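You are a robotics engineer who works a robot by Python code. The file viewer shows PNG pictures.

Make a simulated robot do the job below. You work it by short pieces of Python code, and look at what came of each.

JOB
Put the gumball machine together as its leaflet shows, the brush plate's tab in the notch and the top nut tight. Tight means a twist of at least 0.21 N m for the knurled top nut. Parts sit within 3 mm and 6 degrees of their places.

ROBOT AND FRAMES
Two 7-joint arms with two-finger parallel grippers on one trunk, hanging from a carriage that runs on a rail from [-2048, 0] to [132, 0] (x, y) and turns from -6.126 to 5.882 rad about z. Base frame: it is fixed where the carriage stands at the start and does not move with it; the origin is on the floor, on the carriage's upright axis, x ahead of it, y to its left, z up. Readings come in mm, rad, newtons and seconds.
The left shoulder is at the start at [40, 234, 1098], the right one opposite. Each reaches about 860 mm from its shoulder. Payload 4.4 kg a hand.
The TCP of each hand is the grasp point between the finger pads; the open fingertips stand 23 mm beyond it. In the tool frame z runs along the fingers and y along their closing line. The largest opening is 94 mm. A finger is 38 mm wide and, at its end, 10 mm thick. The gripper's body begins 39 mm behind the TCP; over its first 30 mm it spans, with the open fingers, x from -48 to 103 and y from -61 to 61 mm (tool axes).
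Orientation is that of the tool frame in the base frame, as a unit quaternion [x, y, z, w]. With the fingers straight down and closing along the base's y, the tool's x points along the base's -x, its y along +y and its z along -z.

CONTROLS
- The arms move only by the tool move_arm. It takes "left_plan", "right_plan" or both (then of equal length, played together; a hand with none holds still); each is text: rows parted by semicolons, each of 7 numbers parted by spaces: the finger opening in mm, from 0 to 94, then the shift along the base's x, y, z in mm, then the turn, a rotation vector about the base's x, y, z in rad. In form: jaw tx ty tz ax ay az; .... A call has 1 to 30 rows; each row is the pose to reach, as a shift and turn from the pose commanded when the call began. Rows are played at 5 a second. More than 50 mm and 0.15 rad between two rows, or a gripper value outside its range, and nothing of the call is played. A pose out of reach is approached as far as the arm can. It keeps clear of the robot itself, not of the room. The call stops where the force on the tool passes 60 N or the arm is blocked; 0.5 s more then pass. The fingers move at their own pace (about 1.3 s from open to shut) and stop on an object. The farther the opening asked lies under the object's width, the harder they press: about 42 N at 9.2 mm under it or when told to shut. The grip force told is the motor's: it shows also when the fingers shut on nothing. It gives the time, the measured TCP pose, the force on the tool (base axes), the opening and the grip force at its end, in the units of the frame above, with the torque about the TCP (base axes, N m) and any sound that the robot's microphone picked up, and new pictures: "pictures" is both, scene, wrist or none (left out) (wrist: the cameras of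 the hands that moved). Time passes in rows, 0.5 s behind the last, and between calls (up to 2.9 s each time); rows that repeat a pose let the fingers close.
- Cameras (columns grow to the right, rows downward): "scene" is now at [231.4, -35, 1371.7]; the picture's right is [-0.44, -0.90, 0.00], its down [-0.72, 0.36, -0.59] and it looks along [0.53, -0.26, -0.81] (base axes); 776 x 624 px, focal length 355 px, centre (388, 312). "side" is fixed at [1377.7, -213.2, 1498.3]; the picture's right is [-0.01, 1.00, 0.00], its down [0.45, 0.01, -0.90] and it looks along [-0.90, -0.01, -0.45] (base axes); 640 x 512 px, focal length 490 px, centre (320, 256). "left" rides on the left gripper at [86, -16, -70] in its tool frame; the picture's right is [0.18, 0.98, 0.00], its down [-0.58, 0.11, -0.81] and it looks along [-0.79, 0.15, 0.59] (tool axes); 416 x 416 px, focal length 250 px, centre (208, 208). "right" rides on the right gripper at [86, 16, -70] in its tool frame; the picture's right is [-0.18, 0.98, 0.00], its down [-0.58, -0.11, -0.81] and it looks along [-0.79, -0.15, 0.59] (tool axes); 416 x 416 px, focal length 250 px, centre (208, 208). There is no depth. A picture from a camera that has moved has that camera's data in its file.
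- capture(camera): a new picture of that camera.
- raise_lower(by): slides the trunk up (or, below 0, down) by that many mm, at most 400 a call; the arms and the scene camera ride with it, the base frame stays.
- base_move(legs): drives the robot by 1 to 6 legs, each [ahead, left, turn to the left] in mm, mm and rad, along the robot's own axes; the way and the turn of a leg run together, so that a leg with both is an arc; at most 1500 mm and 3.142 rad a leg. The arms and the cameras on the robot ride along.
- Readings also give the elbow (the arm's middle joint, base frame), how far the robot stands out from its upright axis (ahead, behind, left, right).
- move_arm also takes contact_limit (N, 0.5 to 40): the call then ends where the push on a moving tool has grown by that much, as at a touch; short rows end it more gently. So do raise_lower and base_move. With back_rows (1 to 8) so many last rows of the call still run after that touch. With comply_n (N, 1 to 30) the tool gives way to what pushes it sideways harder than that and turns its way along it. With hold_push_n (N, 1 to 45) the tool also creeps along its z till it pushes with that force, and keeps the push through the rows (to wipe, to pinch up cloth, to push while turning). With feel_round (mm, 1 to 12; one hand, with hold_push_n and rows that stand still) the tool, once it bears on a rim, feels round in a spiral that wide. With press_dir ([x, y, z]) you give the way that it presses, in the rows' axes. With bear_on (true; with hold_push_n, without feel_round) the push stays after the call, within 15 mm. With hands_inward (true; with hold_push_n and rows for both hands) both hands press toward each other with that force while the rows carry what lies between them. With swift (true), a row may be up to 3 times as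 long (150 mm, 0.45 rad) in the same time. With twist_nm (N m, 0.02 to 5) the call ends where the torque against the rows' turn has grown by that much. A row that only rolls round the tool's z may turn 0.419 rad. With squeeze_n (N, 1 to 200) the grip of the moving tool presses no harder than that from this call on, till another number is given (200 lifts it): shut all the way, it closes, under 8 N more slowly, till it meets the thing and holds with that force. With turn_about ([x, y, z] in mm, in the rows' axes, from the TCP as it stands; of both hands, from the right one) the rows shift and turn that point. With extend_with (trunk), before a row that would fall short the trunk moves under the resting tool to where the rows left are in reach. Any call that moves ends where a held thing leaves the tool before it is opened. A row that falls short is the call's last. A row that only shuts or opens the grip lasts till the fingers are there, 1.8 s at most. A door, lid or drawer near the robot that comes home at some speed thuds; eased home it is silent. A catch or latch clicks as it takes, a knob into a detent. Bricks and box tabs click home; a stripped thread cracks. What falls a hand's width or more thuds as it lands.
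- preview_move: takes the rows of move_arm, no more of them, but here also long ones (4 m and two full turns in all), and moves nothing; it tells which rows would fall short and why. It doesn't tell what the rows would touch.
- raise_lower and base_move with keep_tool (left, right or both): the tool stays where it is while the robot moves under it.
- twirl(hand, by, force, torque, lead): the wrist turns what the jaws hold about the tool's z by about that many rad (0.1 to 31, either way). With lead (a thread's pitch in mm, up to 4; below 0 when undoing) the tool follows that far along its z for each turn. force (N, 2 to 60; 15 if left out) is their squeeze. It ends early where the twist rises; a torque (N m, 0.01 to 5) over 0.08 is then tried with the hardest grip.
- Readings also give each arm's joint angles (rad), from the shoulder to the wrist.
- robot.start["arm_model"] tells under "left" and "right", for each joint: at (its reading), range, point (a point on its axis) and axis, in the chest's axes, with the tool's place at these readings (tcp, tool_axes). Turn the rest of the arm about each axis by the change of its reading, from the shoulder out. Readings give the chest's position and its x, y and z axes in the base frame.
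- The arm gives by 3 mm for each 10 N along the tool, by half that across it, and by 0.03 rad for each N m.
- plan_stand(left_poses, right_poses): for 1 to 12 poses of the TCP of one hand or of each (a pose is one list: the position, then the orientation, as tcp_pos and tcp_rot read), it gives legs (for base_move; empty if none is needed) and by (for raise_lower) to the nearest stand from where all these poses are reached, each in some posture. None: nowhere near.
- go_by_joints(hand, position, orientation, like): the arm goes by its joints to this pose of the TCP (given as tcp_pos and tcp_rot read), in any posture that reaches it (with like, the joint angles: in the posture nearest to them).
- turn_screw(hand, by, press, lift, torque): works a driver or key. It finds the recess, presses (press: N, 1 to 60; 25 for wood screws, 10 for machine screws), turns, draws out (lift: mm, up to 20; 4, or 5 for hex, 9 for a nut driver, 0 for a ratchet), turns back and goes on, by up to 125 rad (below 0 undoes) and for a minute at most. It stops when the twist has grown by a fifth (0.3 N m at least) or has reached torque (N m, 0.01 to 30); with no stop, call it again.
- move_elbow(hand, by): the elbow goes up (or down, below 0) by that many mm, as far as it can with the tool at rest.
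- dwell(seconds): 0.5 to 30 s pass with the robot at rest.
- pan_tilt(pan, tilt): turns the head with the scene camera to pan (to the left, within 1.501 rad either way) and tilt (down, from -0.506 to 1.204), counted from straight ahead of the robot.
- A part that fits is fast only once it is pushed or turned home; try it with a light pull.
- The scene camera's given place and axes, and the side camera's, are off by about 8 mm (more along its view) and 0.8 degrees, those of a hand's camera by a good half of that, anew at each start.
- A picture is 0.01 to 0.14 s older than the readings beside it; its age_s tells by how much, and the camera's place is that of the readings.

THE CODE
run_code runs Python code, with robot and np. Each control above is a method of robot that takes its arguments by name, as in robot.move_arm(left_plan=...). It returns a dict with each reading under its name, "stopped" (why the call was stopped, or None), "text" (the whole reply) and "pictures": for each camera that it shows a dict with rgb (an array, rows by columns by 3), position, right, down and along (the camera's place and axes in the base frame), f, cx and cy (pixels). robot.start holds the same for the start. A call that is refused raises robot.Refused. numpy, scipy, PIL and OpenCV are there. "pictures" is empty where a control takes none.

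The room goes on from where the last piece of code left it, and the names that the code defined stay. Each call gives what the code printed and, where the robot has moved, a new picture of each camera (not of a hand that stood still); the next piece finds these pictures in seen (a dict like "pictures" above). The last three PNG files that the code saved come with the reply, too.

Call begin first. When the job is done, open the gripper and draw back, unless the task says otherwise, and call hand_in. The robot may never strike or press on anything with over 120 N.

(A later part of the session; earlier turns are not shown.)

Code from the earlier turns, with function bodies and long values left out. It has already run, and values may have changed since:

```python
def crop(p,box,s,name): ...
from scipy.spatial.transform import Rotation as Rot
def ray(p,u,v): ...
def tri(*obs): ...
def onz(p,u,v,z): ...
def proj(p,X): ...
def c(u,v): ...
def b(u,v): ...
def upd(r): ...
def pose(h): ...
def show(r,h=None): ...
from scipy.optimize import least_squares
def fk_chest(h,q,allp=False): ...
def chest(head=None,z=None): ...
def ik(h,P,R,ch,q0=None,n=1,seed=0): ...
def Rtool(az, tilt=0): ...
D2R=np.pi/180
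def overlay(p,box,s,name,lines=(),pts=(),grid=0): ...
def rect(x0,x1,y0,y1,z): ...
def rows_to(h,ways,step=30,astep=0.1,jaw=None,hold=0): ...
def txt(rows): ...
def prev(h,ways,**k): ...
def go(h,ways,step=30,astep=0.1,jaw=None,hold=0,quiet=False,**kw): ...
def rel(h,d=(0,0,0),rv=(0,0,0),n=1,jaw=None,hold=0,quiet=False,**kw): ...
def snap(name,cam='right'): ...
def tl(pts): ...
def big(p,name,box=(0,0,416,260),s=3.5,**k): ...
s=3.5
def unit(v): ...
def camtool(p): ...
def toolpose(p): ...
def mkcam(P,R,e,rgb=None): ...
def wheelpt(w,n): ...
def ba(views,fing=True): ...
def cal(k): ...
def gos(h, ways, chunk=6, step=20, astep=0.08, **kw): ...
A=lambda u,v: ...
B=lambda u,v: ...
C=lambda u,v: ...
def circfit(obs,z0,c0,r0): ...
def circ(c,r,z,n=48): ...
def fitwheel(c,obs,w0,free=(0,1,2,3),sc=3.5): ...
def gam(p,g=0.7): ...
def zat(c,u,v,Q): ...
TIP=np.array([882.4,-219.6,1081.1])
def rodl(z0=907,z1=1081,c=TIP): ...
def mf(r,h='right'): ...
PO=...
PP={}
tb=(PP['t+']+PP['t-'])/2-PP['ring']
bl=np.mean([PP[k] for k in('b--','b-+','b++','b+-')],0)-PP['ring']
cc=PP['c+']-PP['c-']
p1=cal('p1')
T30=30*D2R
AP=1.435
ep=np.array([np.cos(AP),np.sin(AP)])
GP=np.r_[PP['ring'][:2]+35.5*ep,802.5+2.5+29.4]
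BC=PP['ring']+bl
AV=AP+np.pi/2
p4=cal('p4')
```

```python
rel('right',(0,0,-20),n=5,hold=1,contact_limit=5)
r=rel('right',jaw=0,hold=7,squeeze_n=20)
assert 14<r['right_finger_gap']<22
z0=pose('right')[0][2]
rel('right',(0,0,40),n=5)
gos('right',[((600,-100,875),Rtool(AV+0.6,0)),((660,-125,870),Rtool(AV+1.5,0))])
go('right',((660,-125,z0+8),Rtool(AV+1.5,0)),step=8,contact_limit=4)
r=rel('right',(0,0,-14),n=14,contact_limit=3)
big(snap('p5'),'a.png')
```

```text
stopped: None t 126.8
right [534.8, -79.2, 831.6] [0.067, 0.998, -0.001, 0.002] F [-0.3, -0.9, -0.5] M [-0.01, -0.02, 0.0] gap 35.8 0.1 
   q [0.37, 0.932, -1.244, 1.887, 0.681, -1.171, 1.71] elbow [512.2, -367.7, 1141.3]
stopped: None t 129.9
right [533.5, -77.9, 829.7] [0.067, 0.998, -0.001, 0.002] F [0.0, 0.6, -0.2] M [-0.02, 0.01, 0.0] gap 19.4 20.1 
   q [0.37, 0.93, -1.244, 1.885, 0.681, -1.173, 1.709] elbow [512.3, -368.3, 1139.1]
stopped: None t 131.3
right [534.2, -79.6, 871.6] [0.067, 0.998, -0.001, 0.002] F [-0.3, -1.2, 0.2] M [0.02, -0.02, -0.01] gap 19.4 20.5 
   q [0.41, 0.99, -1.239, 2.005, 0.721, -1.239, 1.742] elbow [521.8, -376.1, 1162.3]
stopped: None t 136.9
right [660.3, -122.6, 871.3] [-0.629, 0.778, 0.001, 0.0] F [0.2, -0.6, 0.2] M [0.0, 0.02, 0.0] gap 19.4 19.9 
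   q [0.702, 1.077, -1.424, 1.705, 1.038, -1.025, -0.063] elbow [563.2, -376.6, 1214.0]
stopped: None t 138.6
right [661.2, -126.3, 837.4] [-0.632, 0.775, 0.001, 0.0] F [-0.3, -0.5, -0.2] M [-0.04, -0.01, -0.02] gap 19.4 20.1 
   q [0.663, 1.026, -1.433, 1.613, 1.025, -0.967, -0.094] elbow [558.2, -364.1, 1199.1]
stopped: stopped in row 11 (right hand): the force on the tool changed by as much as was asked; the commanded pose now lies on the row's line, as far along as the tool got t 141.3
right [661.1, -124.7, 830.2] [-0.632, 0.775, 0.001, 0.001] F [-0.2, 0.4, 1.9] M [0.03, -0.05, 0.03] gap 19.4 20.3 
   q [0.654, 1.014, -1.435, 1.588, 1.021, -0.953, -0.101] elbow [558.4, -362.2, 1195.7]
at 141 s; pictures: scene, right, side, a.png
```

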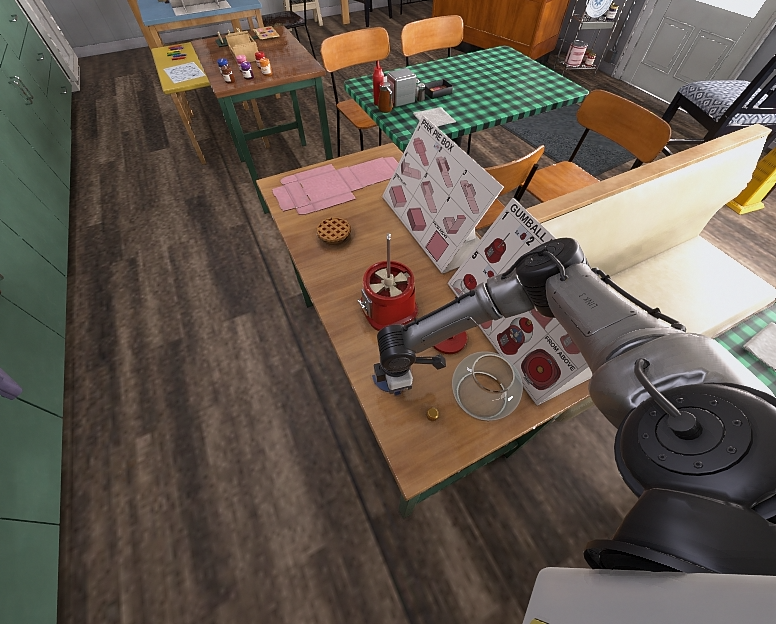

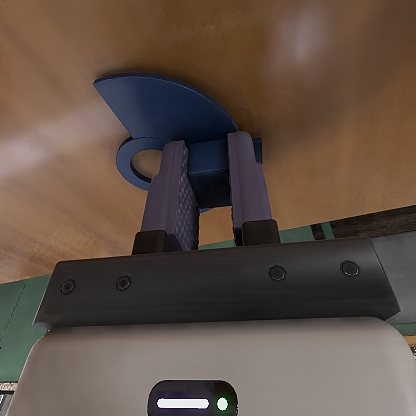

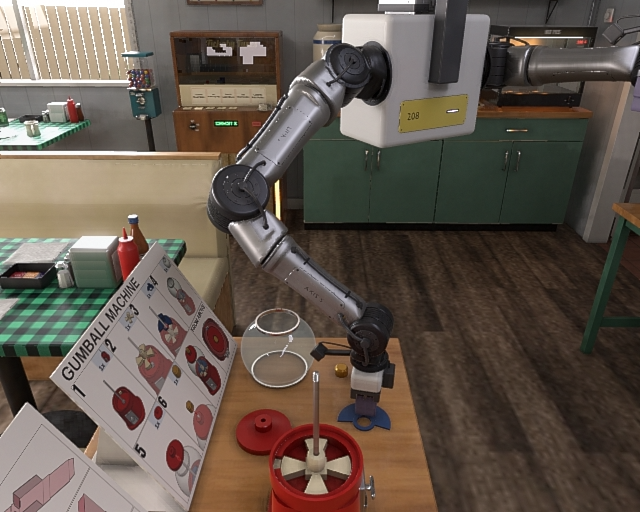

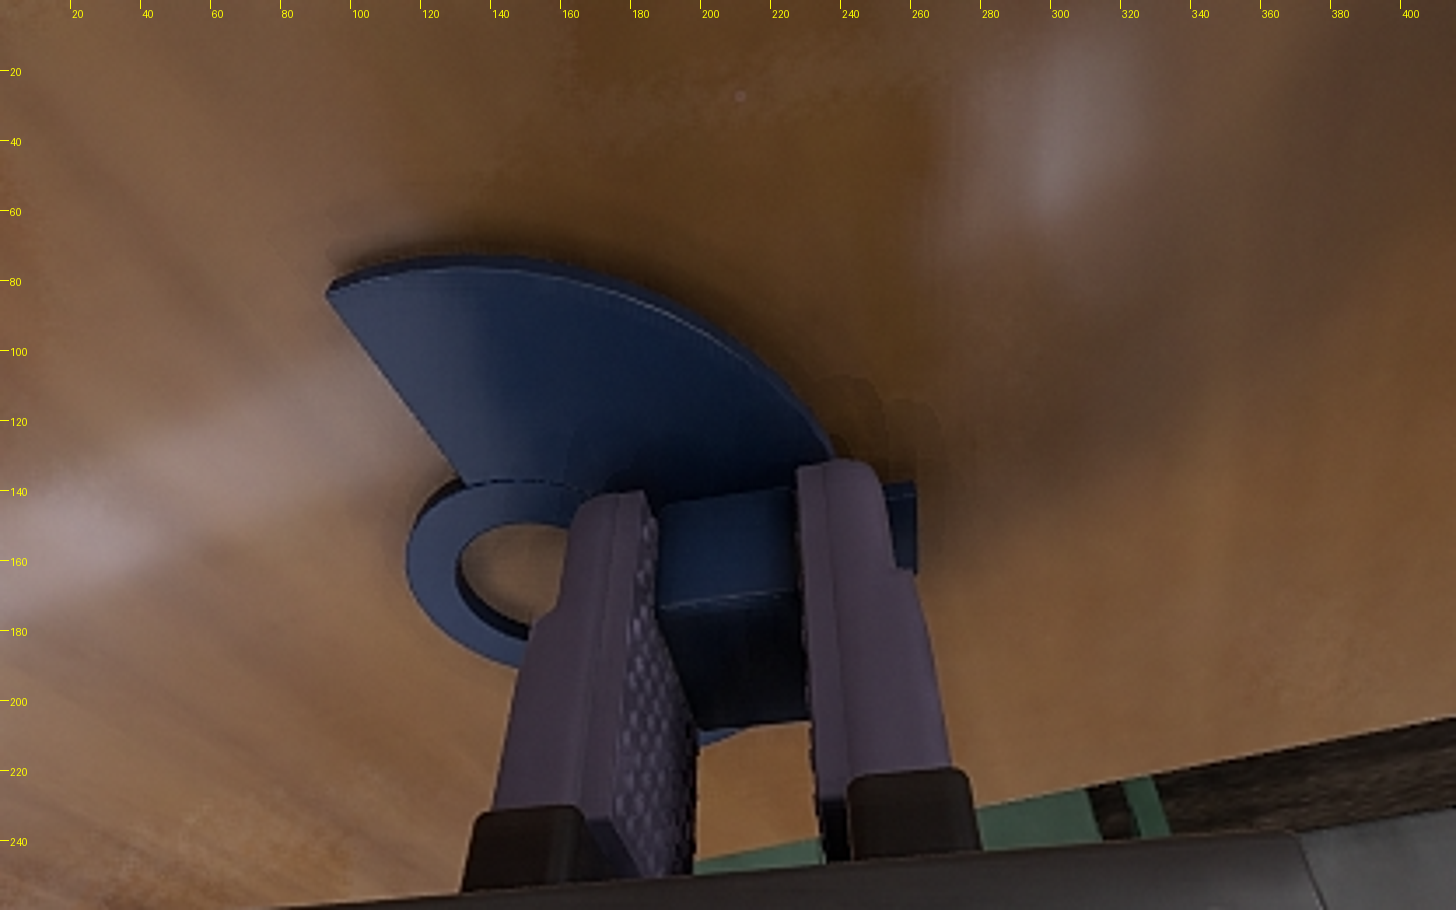

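```python
Pv,Rv=pose('right');xv=Rv.apply([1,0,0]);A2=np.arctan2(xv[1],xv[0])%(2*np.pi)-np.pi/2;e2=np.array([np.cos(A2),np.sin(A2)]);print(A2)
rel('right',jaw=34,hold=4)
rel('right',(0,0,60),n=6)
RC=Pv[:2]-31.8*e2
G2=np.r_[RC+35.5*e2,834.4]
gos('right',[(G2+[0,0,60],Rtool(A2,T30))],jaw=42)
go('right',(G2+[0,0,28],Rtool(A2,T30)),step=8,hold=2)
# plate model: radial, tangential, height over the plate's top
PM={'ring':(0,0,0),'cL':(-1.5,49.0,0),'cR':(-1.5,-49.0,0),'tL':(58,7.7,0),'tR':(58,-7.7,0),'boL':(41.3,13.3,22.5),'boR':(41.3,-13.3,22.5),'biL':(22.3,13.3,22.5),'biR':(22.3,-13.3,22.5)}
ep=np.array([np.cos(AP),np.sin(AP)]);et=np.array([-ep[1],ep[0]])
for k in PP: print(k,(PP[k]-PP['ring'])[:2]@ep,(PP[k]-PP['ring'])[:2]@et)
def platept(w,n):
    a,b_,h=PM[n];return np.array([w[0]+a*np.cos(w[3])-b_*np.sin(w[3]),w[1]+a*np.sin(w[3])+b_*np.cos(w[3]),w[2]+h])
pw=np.r_[RC,802.4,A2]
snap('p6');p6=cal('p6')
big(gam(p6),'a.png',pts=[(platept(pw,k),'red') for k in PM])
```

```text
2.939018475418333
stopped: None t 142.9
right [661.1, -124.7, 830.2] [-0.632, 0.775, 0.001, 0.001] F [-0.6, 0.2, 0.0] M [-0.02, 0.0, 0.0] gap 34.4 0.0 
   q [0.654, 1.014, -1.435, 1.588, 1.021, -0.953, -0.101] elbow [558.4, -362.2, 1195.7]
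stopped: None t 144.6
right [658.7, -124.8, 890.3] [-0.632, 0.775, 0.001, 0.001] F [0.3, 0.3, -0.5] M [0.01, -0.03, -0.01] gap 34.4 0.1 
   q [0.703, 1.112, -1.396, 1.761, 1.047, -1.059, -0.065] elbow [562.9, -384.8, 1222.8]
stopped: None t 151.2
right [656.9, -124.6, 894.1] [0.095, 0.962, -0.026, 0.255] F [-0.9, -0.3, -0.2] M [0.01, -0.01, -0.01] gap 42.1 0.1 
   q [0.354, 1.047, -1.108, 1.932, 0.269, -1.279, 1.822] elbow [517.9, -396.3, 1174.2]
stopped: None t 152.4
right [659.3, -124.9, 862.5] [0.1, 0.961, -0.024, 0.256] F [0.2, 0.5, 0.4] M [-0.01, 0.04, -0.04] gap 42.1 0.2 
   q [0.328, 0.997, -1.114, 1.836, 0.222, -1.22, 1.836] elbow [510.9, -385.9, 1157.5]
ring 0.0 0.0
c- -8.09711413858738 48.857271358582516
c+ -8.14111809498068 -49.15450716154901
t- 57.82323122823506 7.522474510179324
t+ 58.045754995978726 -7.851090666599353
b-+ 40.59888108019561 13.510005806165921
b++ 41.26320995795032 -13.224171352536324
b+- 22.590999012833016 -13.081790535537765
b-- 22.568384702155544 13.116340570027447
nut -56.984428072571205 -30.89249147125974
at 152 s; pictures: scene, right, side, a.png
```

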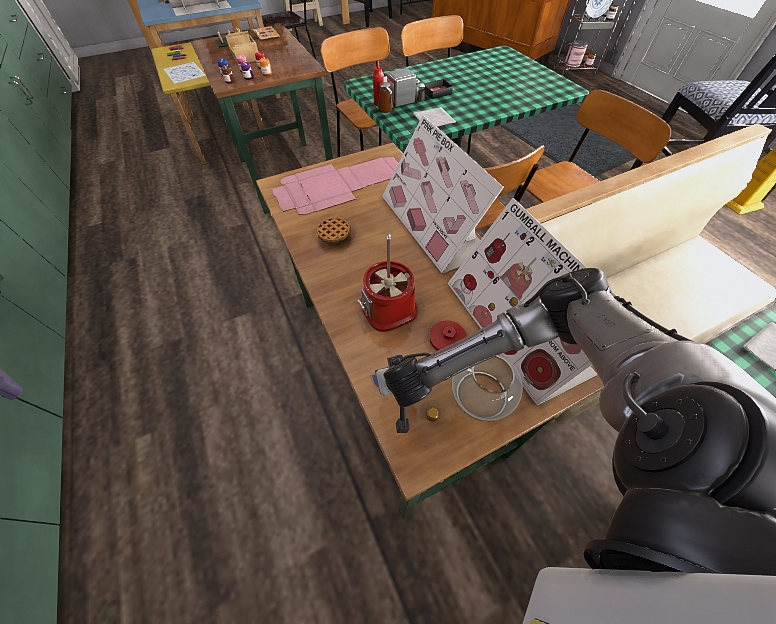

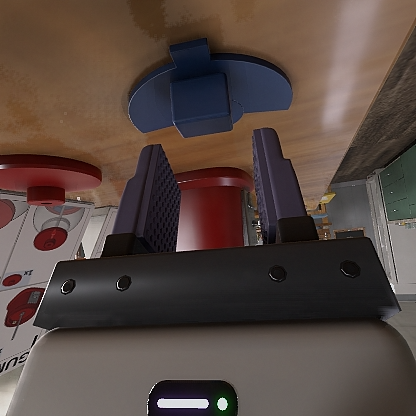

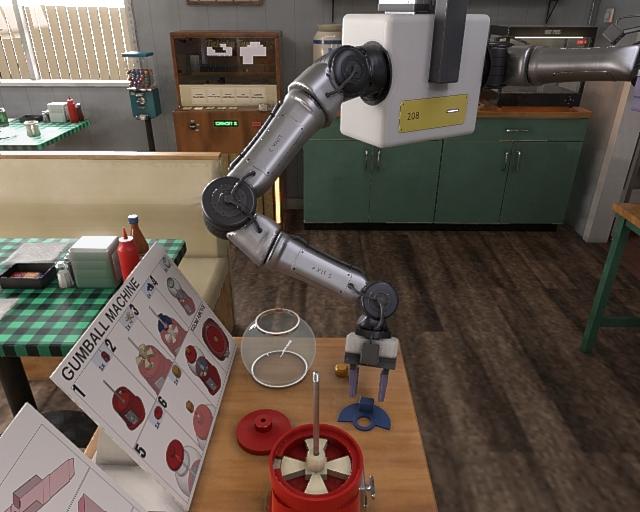

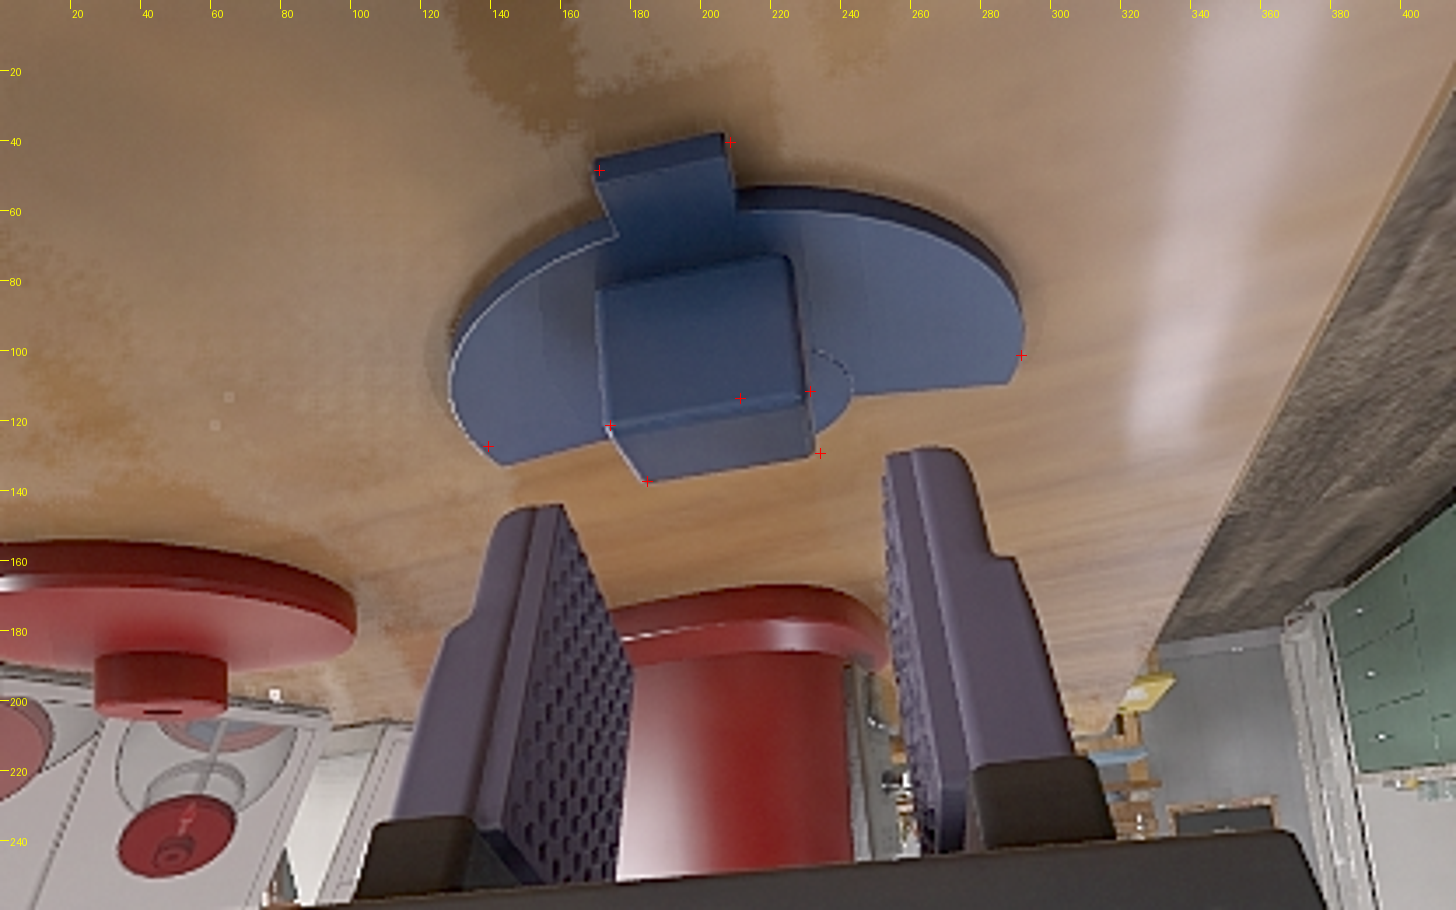

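```python
PM['cL']=(-8.1,49,0);PM['cR']=(-8.1,-49,0)
def fitplate(c,obs,w0,sc=3.5,org=(0,0)):
    f=lambda v:np.concatenate([proj(c,platept(v,n))-np.array(org)-np.array(uv)/sc for n,uv in obs.items()])
    s_=least_squares(f,w0);return s_.x,np.abs(s_.fun).max()
pw,er=fitplate(p6,{'tL':(597,182),'tR':(727,153),'cL':(502,466),'cR':(1010,382),'boL':(606,433),'boR':(806,400),'biL':(645,484),'biR':(815,454)},pw);print(np.round(pw,3),er)
e2=np.array([np.cos(pw[3]),np.sin(pw[3])])
d=np.r_[pw[:2]+36*e2,pw[2]+3+29.4]-p6['tcp'][0];print(d)
rel('right',(d[0],d[1],0),(0,0,pw[3]-A2),hold=1)
rel('right',(0,0,d[2]),n=6,hold=1,contact_limit=5)
r=rel('right',jaw=0,hold=7,squeeze_n=25)
snap('p7');p7=cal('p7')
r=rel('right',(0,0,35),n=5,hold=3);print(mf(r))
snap('p8');p8=cal('p8')
overlay(gam(p7,0.6),(110,70,310,210),6.5,'a.png',grid=10,pts=[(platept(pw,k),'red') for k in PM])
overlay(gam(p8,0.6),(110,70,310,210),6.5,'b.png',grid=10)
```

```text
[ 693.51 -132.21  802.42    2.94] 1.4278228738654377
[ -1.24  -0.31 -27.46]
stopped: None t 153.0
right [657.4, -126.0, 862.0] [0.1, 0.961, -0.024, 0.256] F [0.0, -0.4, 0.2] M [-0.01, 0.02, 0.0] gap 42.1 0.1 
   q [0.326, 0.997, -1.114, 1.84, 0.22, -1.222, 1.838] elbow [510.2, -391.0, 1158.4]
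stopped: None t 154.6
right [655.9, -125.4, 835.3] [0.1, 0.961, -0.024, 0.256] F [0.3, 0.1, -0.1] M [-0.02, 0.01, 0.02] gap 42.1 0.1 
   q [0.307, 0.951, -1.121, 1.758, 0.183, -1.175, 1.843] elbow [506.2, -381.3, 1146.0]
stopped: None t 157.3
right [655.9, -125.5, 835.2] [0.1, 0.961, -0.024, 0.256] F [-0.1, 0.0, 0.5] M [0.01, 0.03, -0.01] gap 26.5 23.1 
   q [0.305, 0.951, -1.121, 1.758, 0.183, -1.175, 1.843] elbow [506.2, -381.3, 1146.0]
stopped: None t 159.0
right [655.3, -124.1, 870.1] [0.1, 0.961, -0.024, 0.256] F [0.0, 0.6, -0.1] M [0.0, 0.0, 0.0] gap 26.5 22.8 
   q [0.339, 1.009, -1.119, 1.862, 0.232, -1.237, 1.84] elbow [514.1, -391.2, 1162.8]
[ 0.27 -0.08 -0.2 ]
at 159 s; pictures: scene, right, side, a.png, b.png
```

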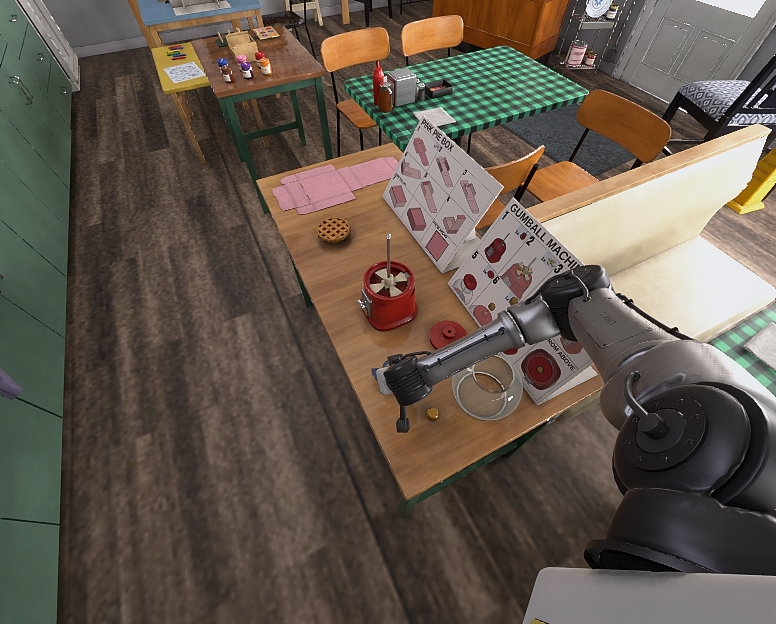

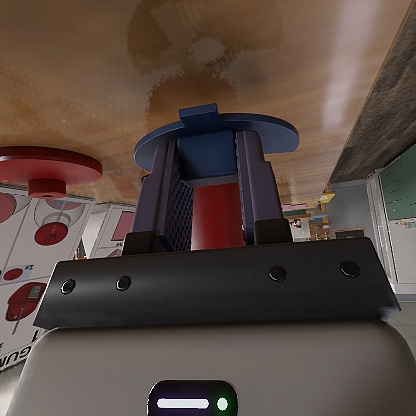

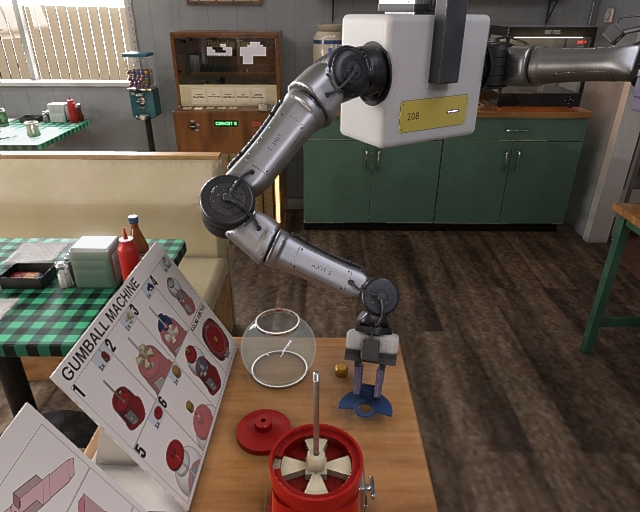

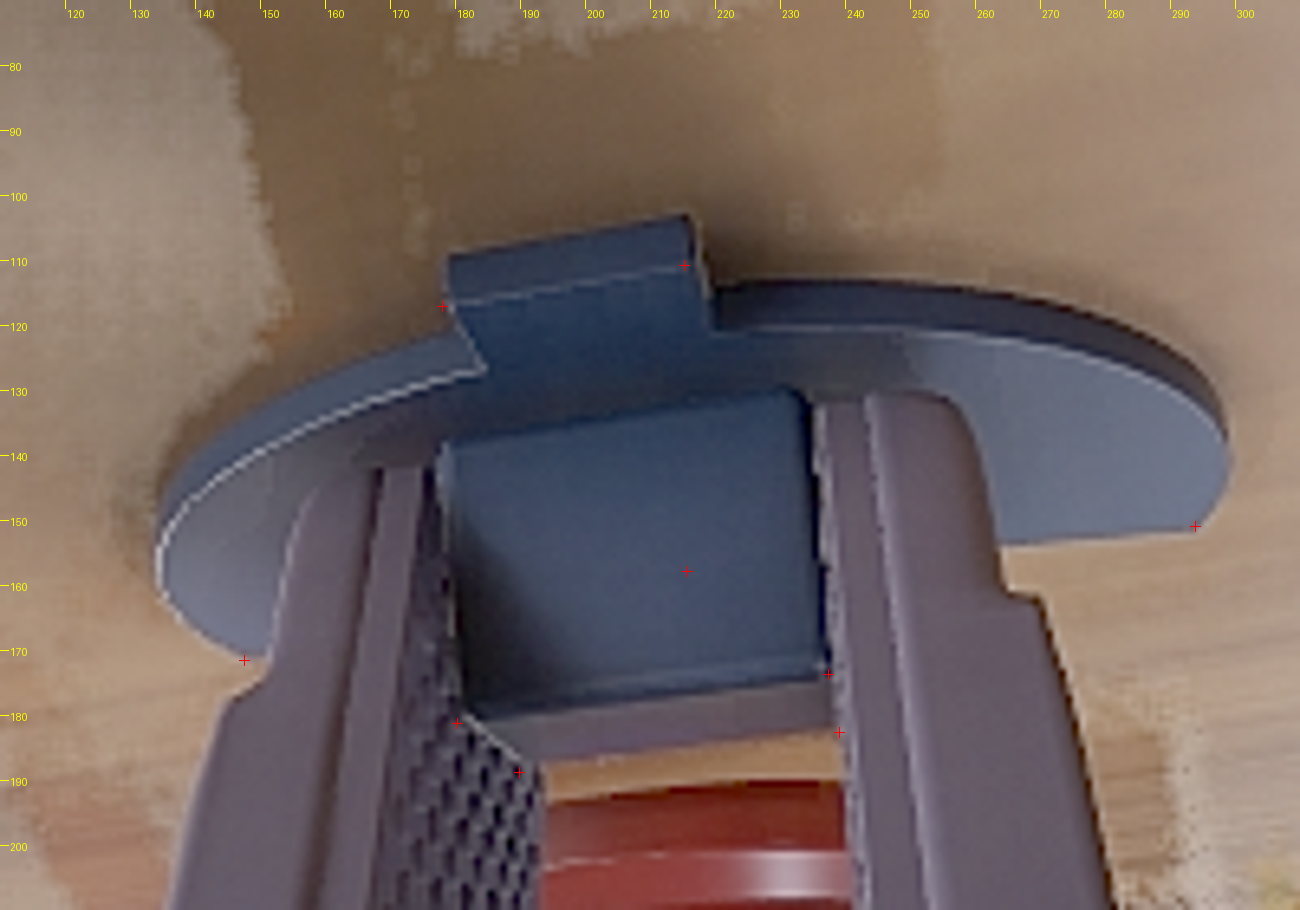

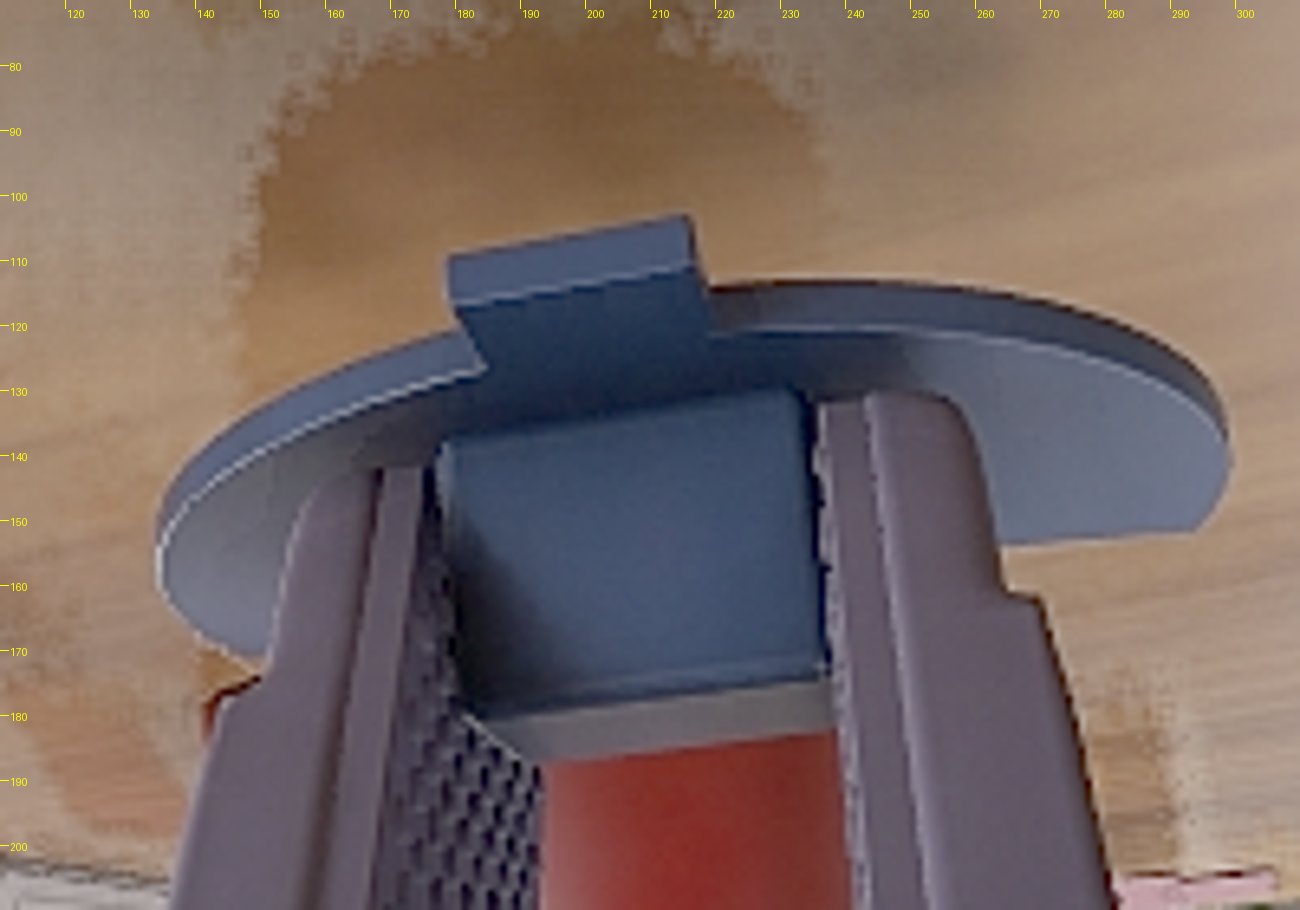

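```python
pw7,er=fitplate(p7,{'tL':(452,305),'tR':(693,263),'cL':(250,660),'cR':(1196,531),'boL':(462,712),'boR':(826,676)},pw,6.5,(110,70));print(np.round(pw7,3),er)
P,R=p7['tcp'];PT=R.inv().apply(pw7[:3]-P);print(pw7[:3]-P,PT)
Rp_=Rot.from_euler('z',4.732-pw7[3])*R
top=TIP+[0,0,18]-Rp_.apply(PT);print(top)
Rmid=Rot.from_euler('z',0.8)*R
w=[((690,-150,1000),None),((740,-200,1150),Rmid),((800,-250,1170),Rp_),(top+[0,0,25],None)]
prev('right',w+[(top-[0,0,190],None)])
gos('right',w)
go('right',(top,Rp_),step=8,hold=2,contact_limit=4)
snap('j1');cj=cal('j1');P,R=cj['tcp'];Pb=P+R.apply(PT);print(Pb)
big(gam(cj),'a.png',lines=rodl(907)+[([Pb-[0,0,60],Pb],'red')])
overlay(snap('s','side'),(230,290,400,430),7,'b.png',grid=10)
```

```text
[ 694.52 -132.33  801.92    2.93] 1.1603967230144434
[ 37.67  -8.   -32.96] [-16.95  -0.25  47.78]
[ 883.08 -258.11 1132.06]
every row is in reach
stopped: None t 170.3
right [883.7, -258.7, 1158.3] [0.691, -0.677, -0.184, -0.176] F [0.7, 0.4, -0.3] M [-0.01, -0.03, -0.02] gap 26.5 22.3 
   q [0.867, 1.246, -0.757, 1.107, 1.82, -1.454, -1.297] elbow [567.1, -413.6, 1296.5]
stopped: None t 171.8
right [883.9, -258.7, 1131.4] [0.689, -0.676, -0.185, -0.182] F [0.1, 0.1, -0.5] M [-0.03, 0.03, 0.0] gap 26.5 22.2 
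   q [0.815, 1.234, -0.756, 1.091, 1.834, -1.401, -1.33] elbow [565.9, -410.6, 1290.5]
[ 883.22 -219.68 1098.24]
at 172 s; pictures: scene, right, side, a.png, b.png
```

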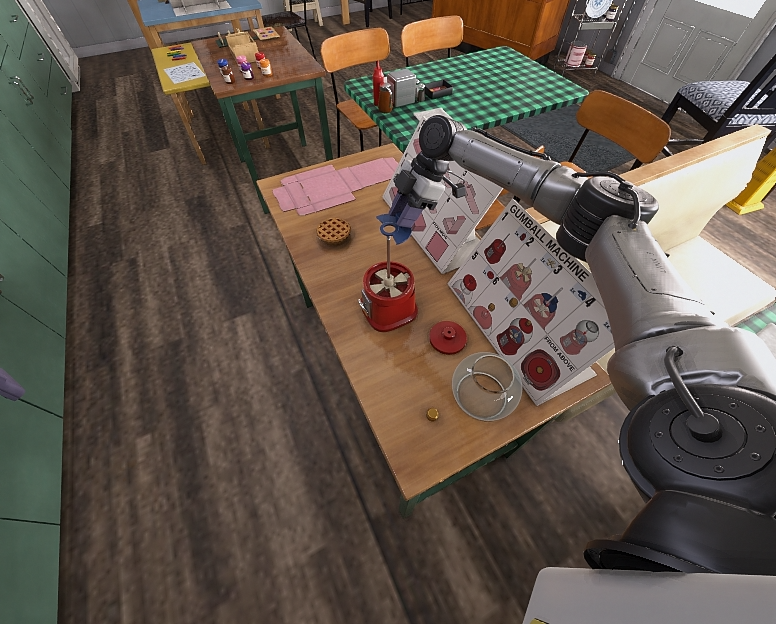

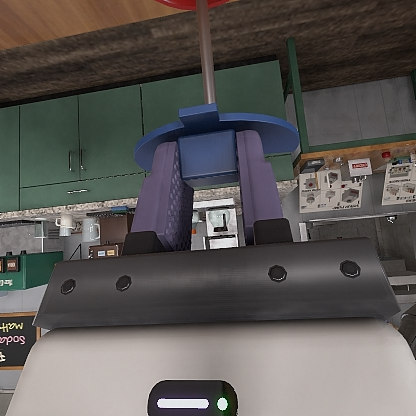

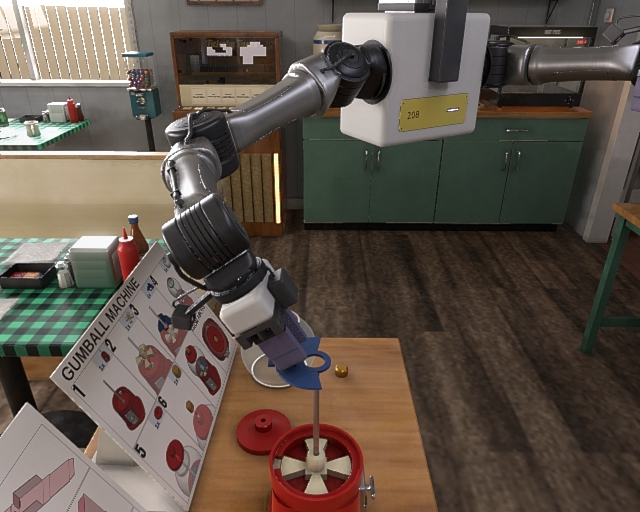

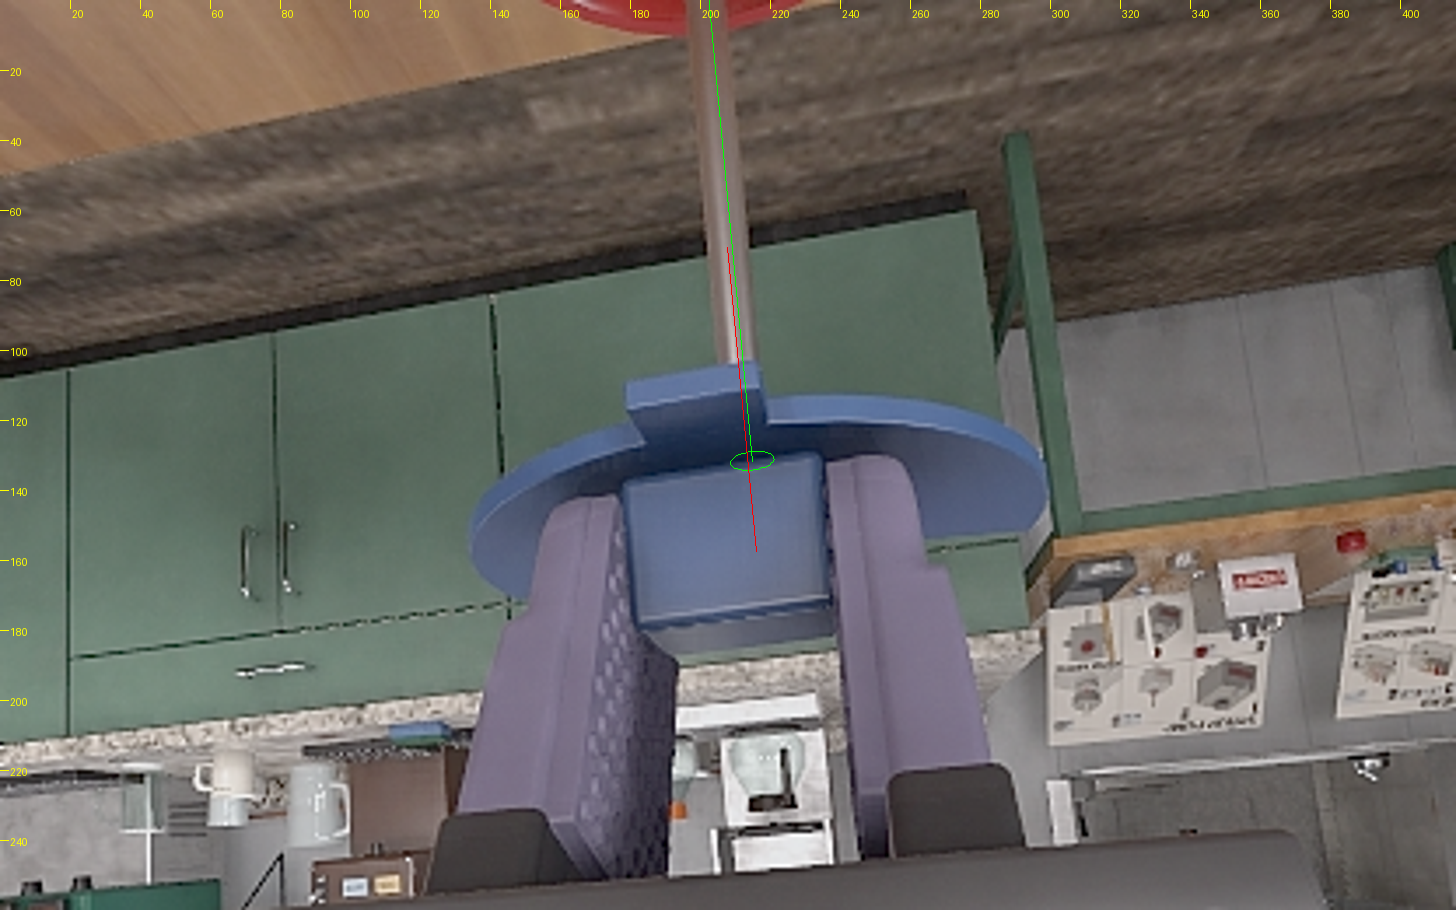

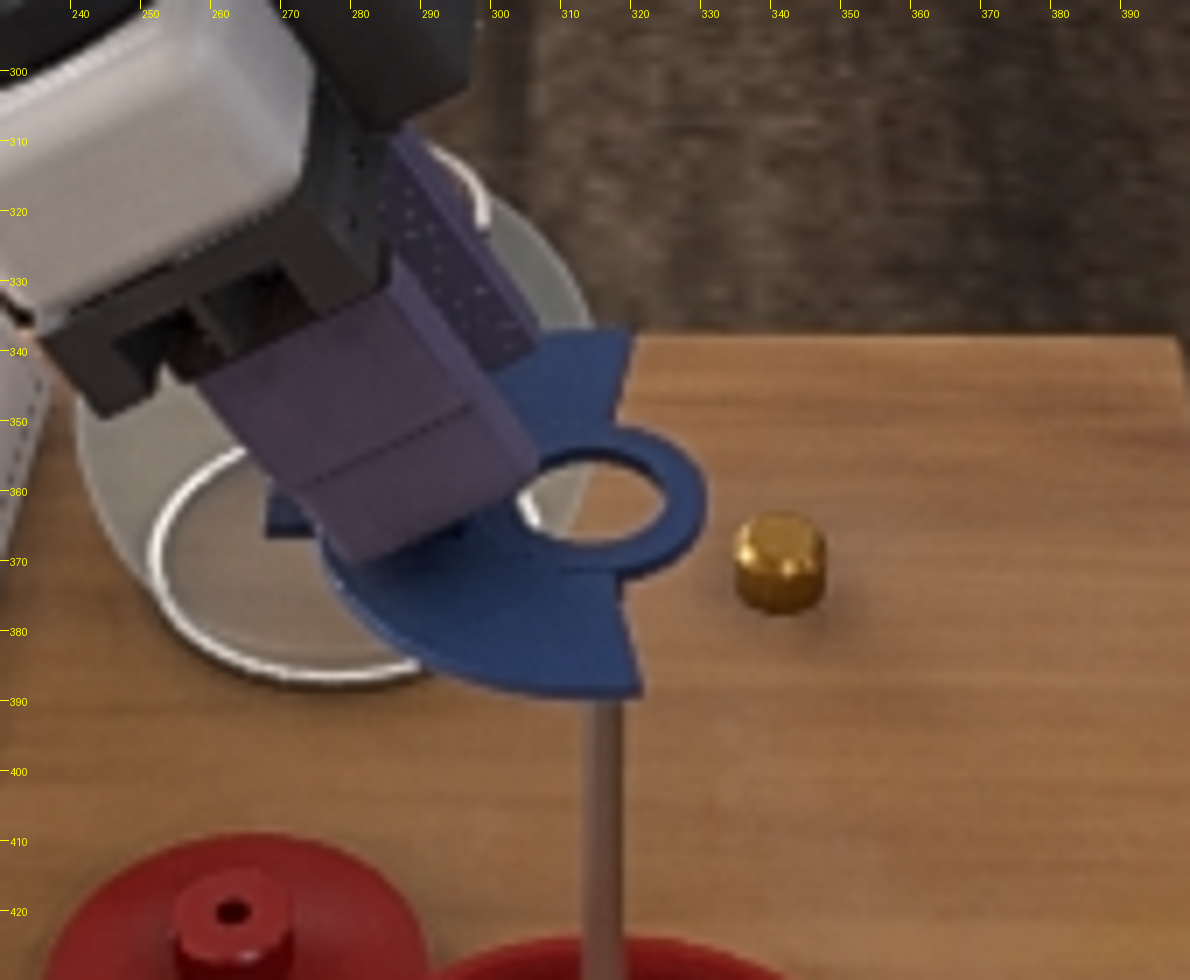

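```python
r=rel('right',(-0.3,1.0,-40),n=8,contact_limit=4)
for i in range(3):
    if r['stopped']: break
    r=rel('right',(0,0,-38),n=8,contact_limit=4,hold=2)
snap('j2');cj=cal('j2');P,R=cj['tcp'];Pb=P+R.apply(PT);print(Pb)
nl=[[(872.5,-270,915),(872.5,-279,915)],[(893.5,-270,915),(893.5,-279,915)]]
big(gam(cj),'a.png',lines=rodl(907)+[([Pb-[0,0,60],Pb],'red')])
overlay(snap('s','side'),(230,370,400,512),7,'b.png',grid=10)
```

```text
stopped: None t 173.9
right [883.7, -258.6, 1091.0] [0.689, -0.676, -0.185, -0.182] F [0.5, -0.3, -1.1] M [-0.01, 0.02, 0.0] gap 26.5 22.8 
   q [0.761, 1.192, -0.756, 1.038, 1.833, -1.347, -1.386] elbow [571.4, -400.9, 1270.1]
stopped: None t 176.1
right [881.9, -258.3, 1053.6] [0.689, -0.676, -0.185, -0.182] F [0.0, -0.6, -0.6] M [0.01, 0.0, -0.03] gap 26.5 22.1 
   q [0.744, 1.162, -0.81, 0.988, 1.861, -1.288, -1.44] elbow [569.4, -394.9, 1262.3]
stopped: None t 178.2
right [881.9, -257.5, 1015.9] [0.689, -0.676, -0.185, -0.182] F [-1.0, -0.5, 0.3] M [-0.01, 0.0, -0.02] gap 26.5 22.8 
   q [0.714, 1.105, -0.805, 0.901, 1.854, -1.258, -1.508] elbow [571.9, -383.8, 1243.7]
stopped: None t 180.4
right [881.6, -257.7, 978.5] [0.689, -0.676, -0.185, -0.182] F [0.2, -0.4, -0.8] M [0.0, -0.03, 0.0] gap 26.5 23.2 
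   q [0.703, 1.028, -0.799, 0.778, 1.841, -1.239, -1.592] elbow [573.7, -362.2, 1222.7]
[ 881.49 -217.74  944.83]
at 180 s; pictures: scene, right, side, a.png, b.png
```

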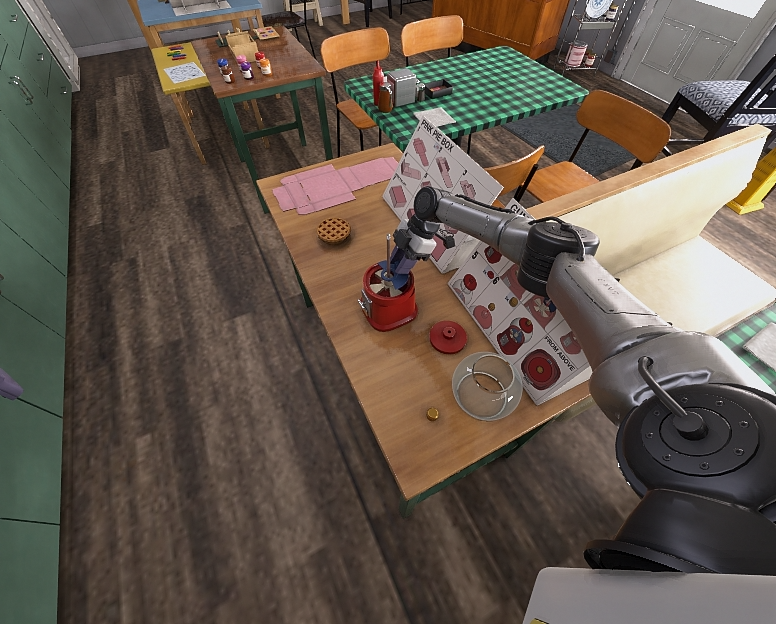

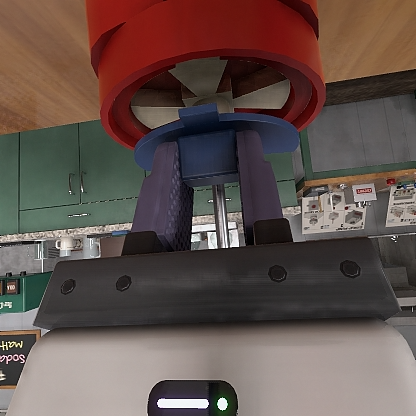

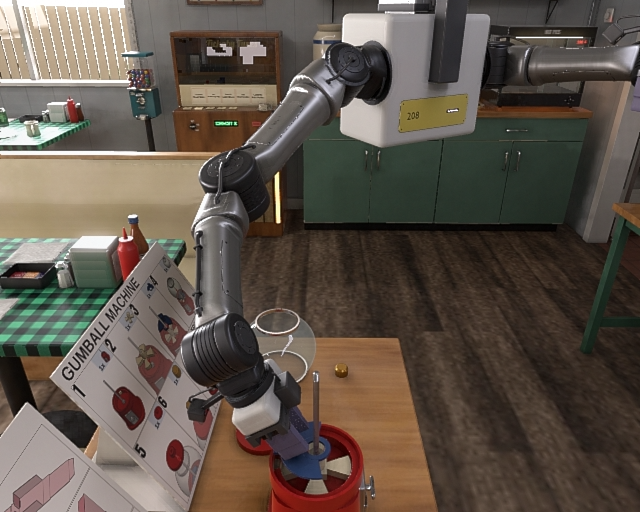

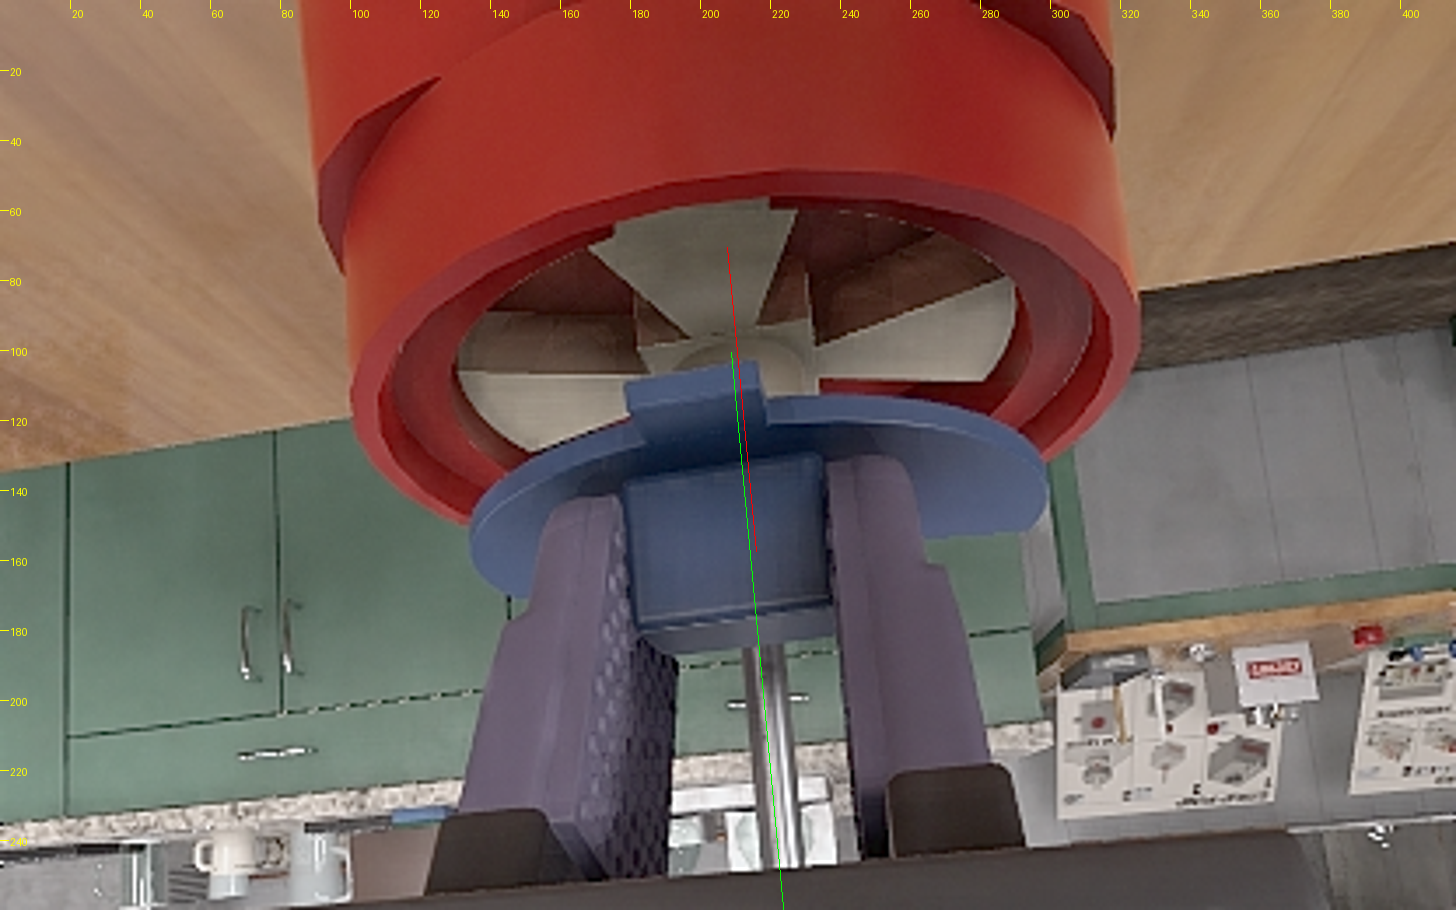

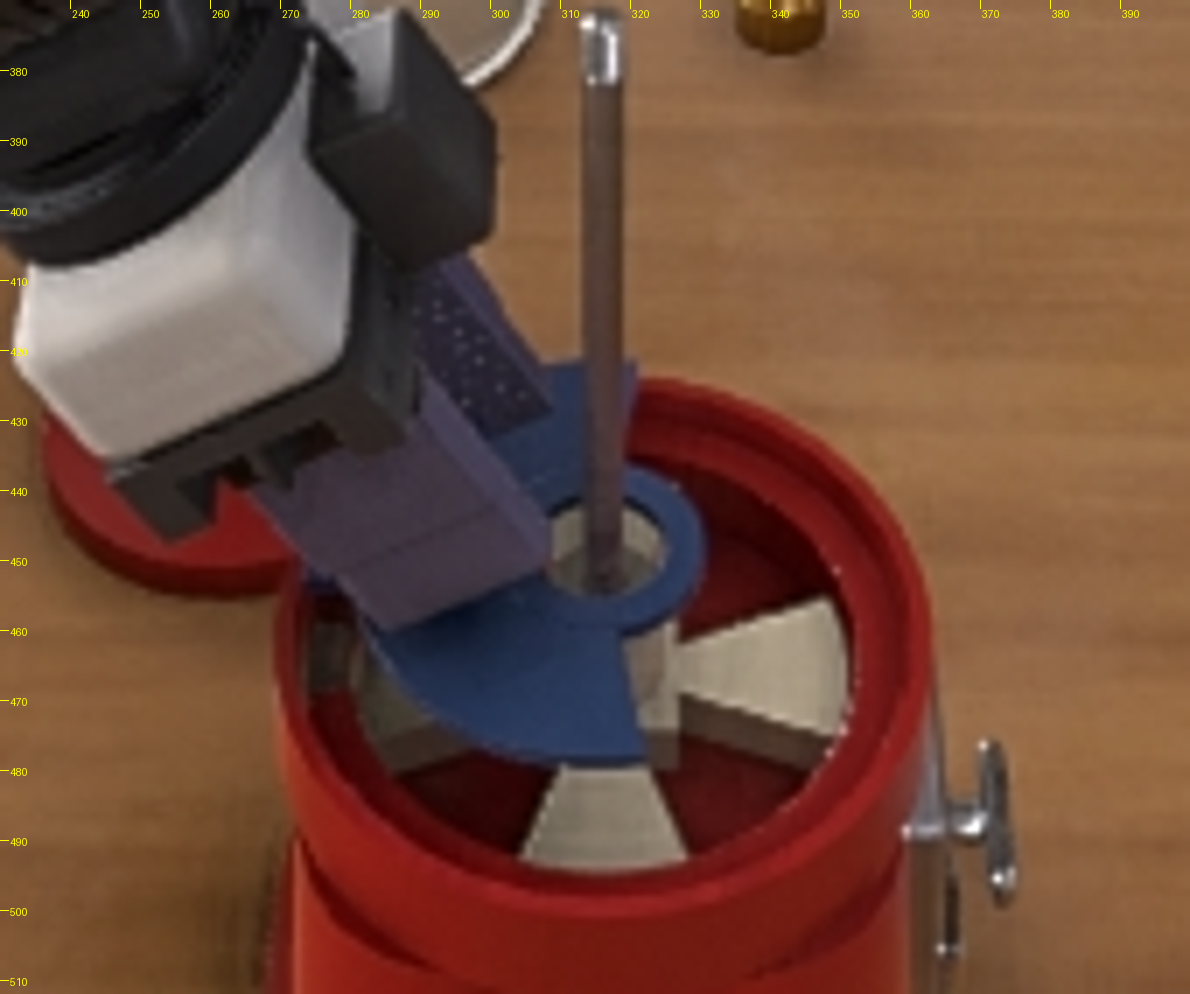

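```python
n1,n2=onz(cj,614/s,236/s,915),onz(cj,769/s,208/s,915);print(n1,n2,(n1+n2)/2)
zt=Pb[2];t1,t2=onz(cj,629/s,408/s,zt),onz(cj,760/s,386/s,zt);print(t1,t2,(t1+t2)/2)
r=rel('right',(0,0.2,-18),n=12,contact_limit=3,hold=2)
snap('j3');cj=cal('j3');P,R=cj['tcp'];print(P+R.apply(PT))
big(gam(cj),'a.png')
if not r['stopped']:
    r=rel('right',(0,0,-20),n=20,contact_limit=3,hold=1)
snap('j4');cj=cal('j4');P,R=cj['tcp'];print(P+R.apply(PT))
overlay(snap('s','side'),(230,370,400,512),7,'b.png',grid=10)
```

```text
[ 892.51 -265.85  915.  ] [ 871.69 -265.78  915.  ] [ 882.1  -265.81  915.  ]
[ 890.01 -276.17  944.83] [ 874.48 -276.52  944.83] [ 882.24 -276.34  944.83]
stopped: None t 183.4
right [882.6, -257.8, 960.1] [0.689, -0.676, -0.185, -0.182] F [0.3, 0.3, 0.2] M [0.01, 0.02, 0.02] gap 26.5 22.4 
   q [0.702, 0.99, -0.794, 0.709, 1.836, -1.234, -1.642] elbow [577.2, -350.1, 1213.3]
[ 881.86 -218.92  926.81]
stopped: stopped in row 16 (right hand): the force on the tool changed by as much as was asked; the commanded pose now lies on the row's line, as far along as the tool got t 187.2
right [882.9, -257.6, 946.3] [0.689, -0.676, -0.185, -0.182] F [0.6, 0.1, -0.4] M [0.0, 0.03, -0.03] gap 26.5 23.0 
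   q [0.712, 0.955, -0.791, 0.644, 1.827, -1.234, -1.679] elbow [581.1, -340.3, 1207.3]
[ 882.14 -218.7   913.58]
at 187 s; pictures: scene, right, side, a.png, b.png
```

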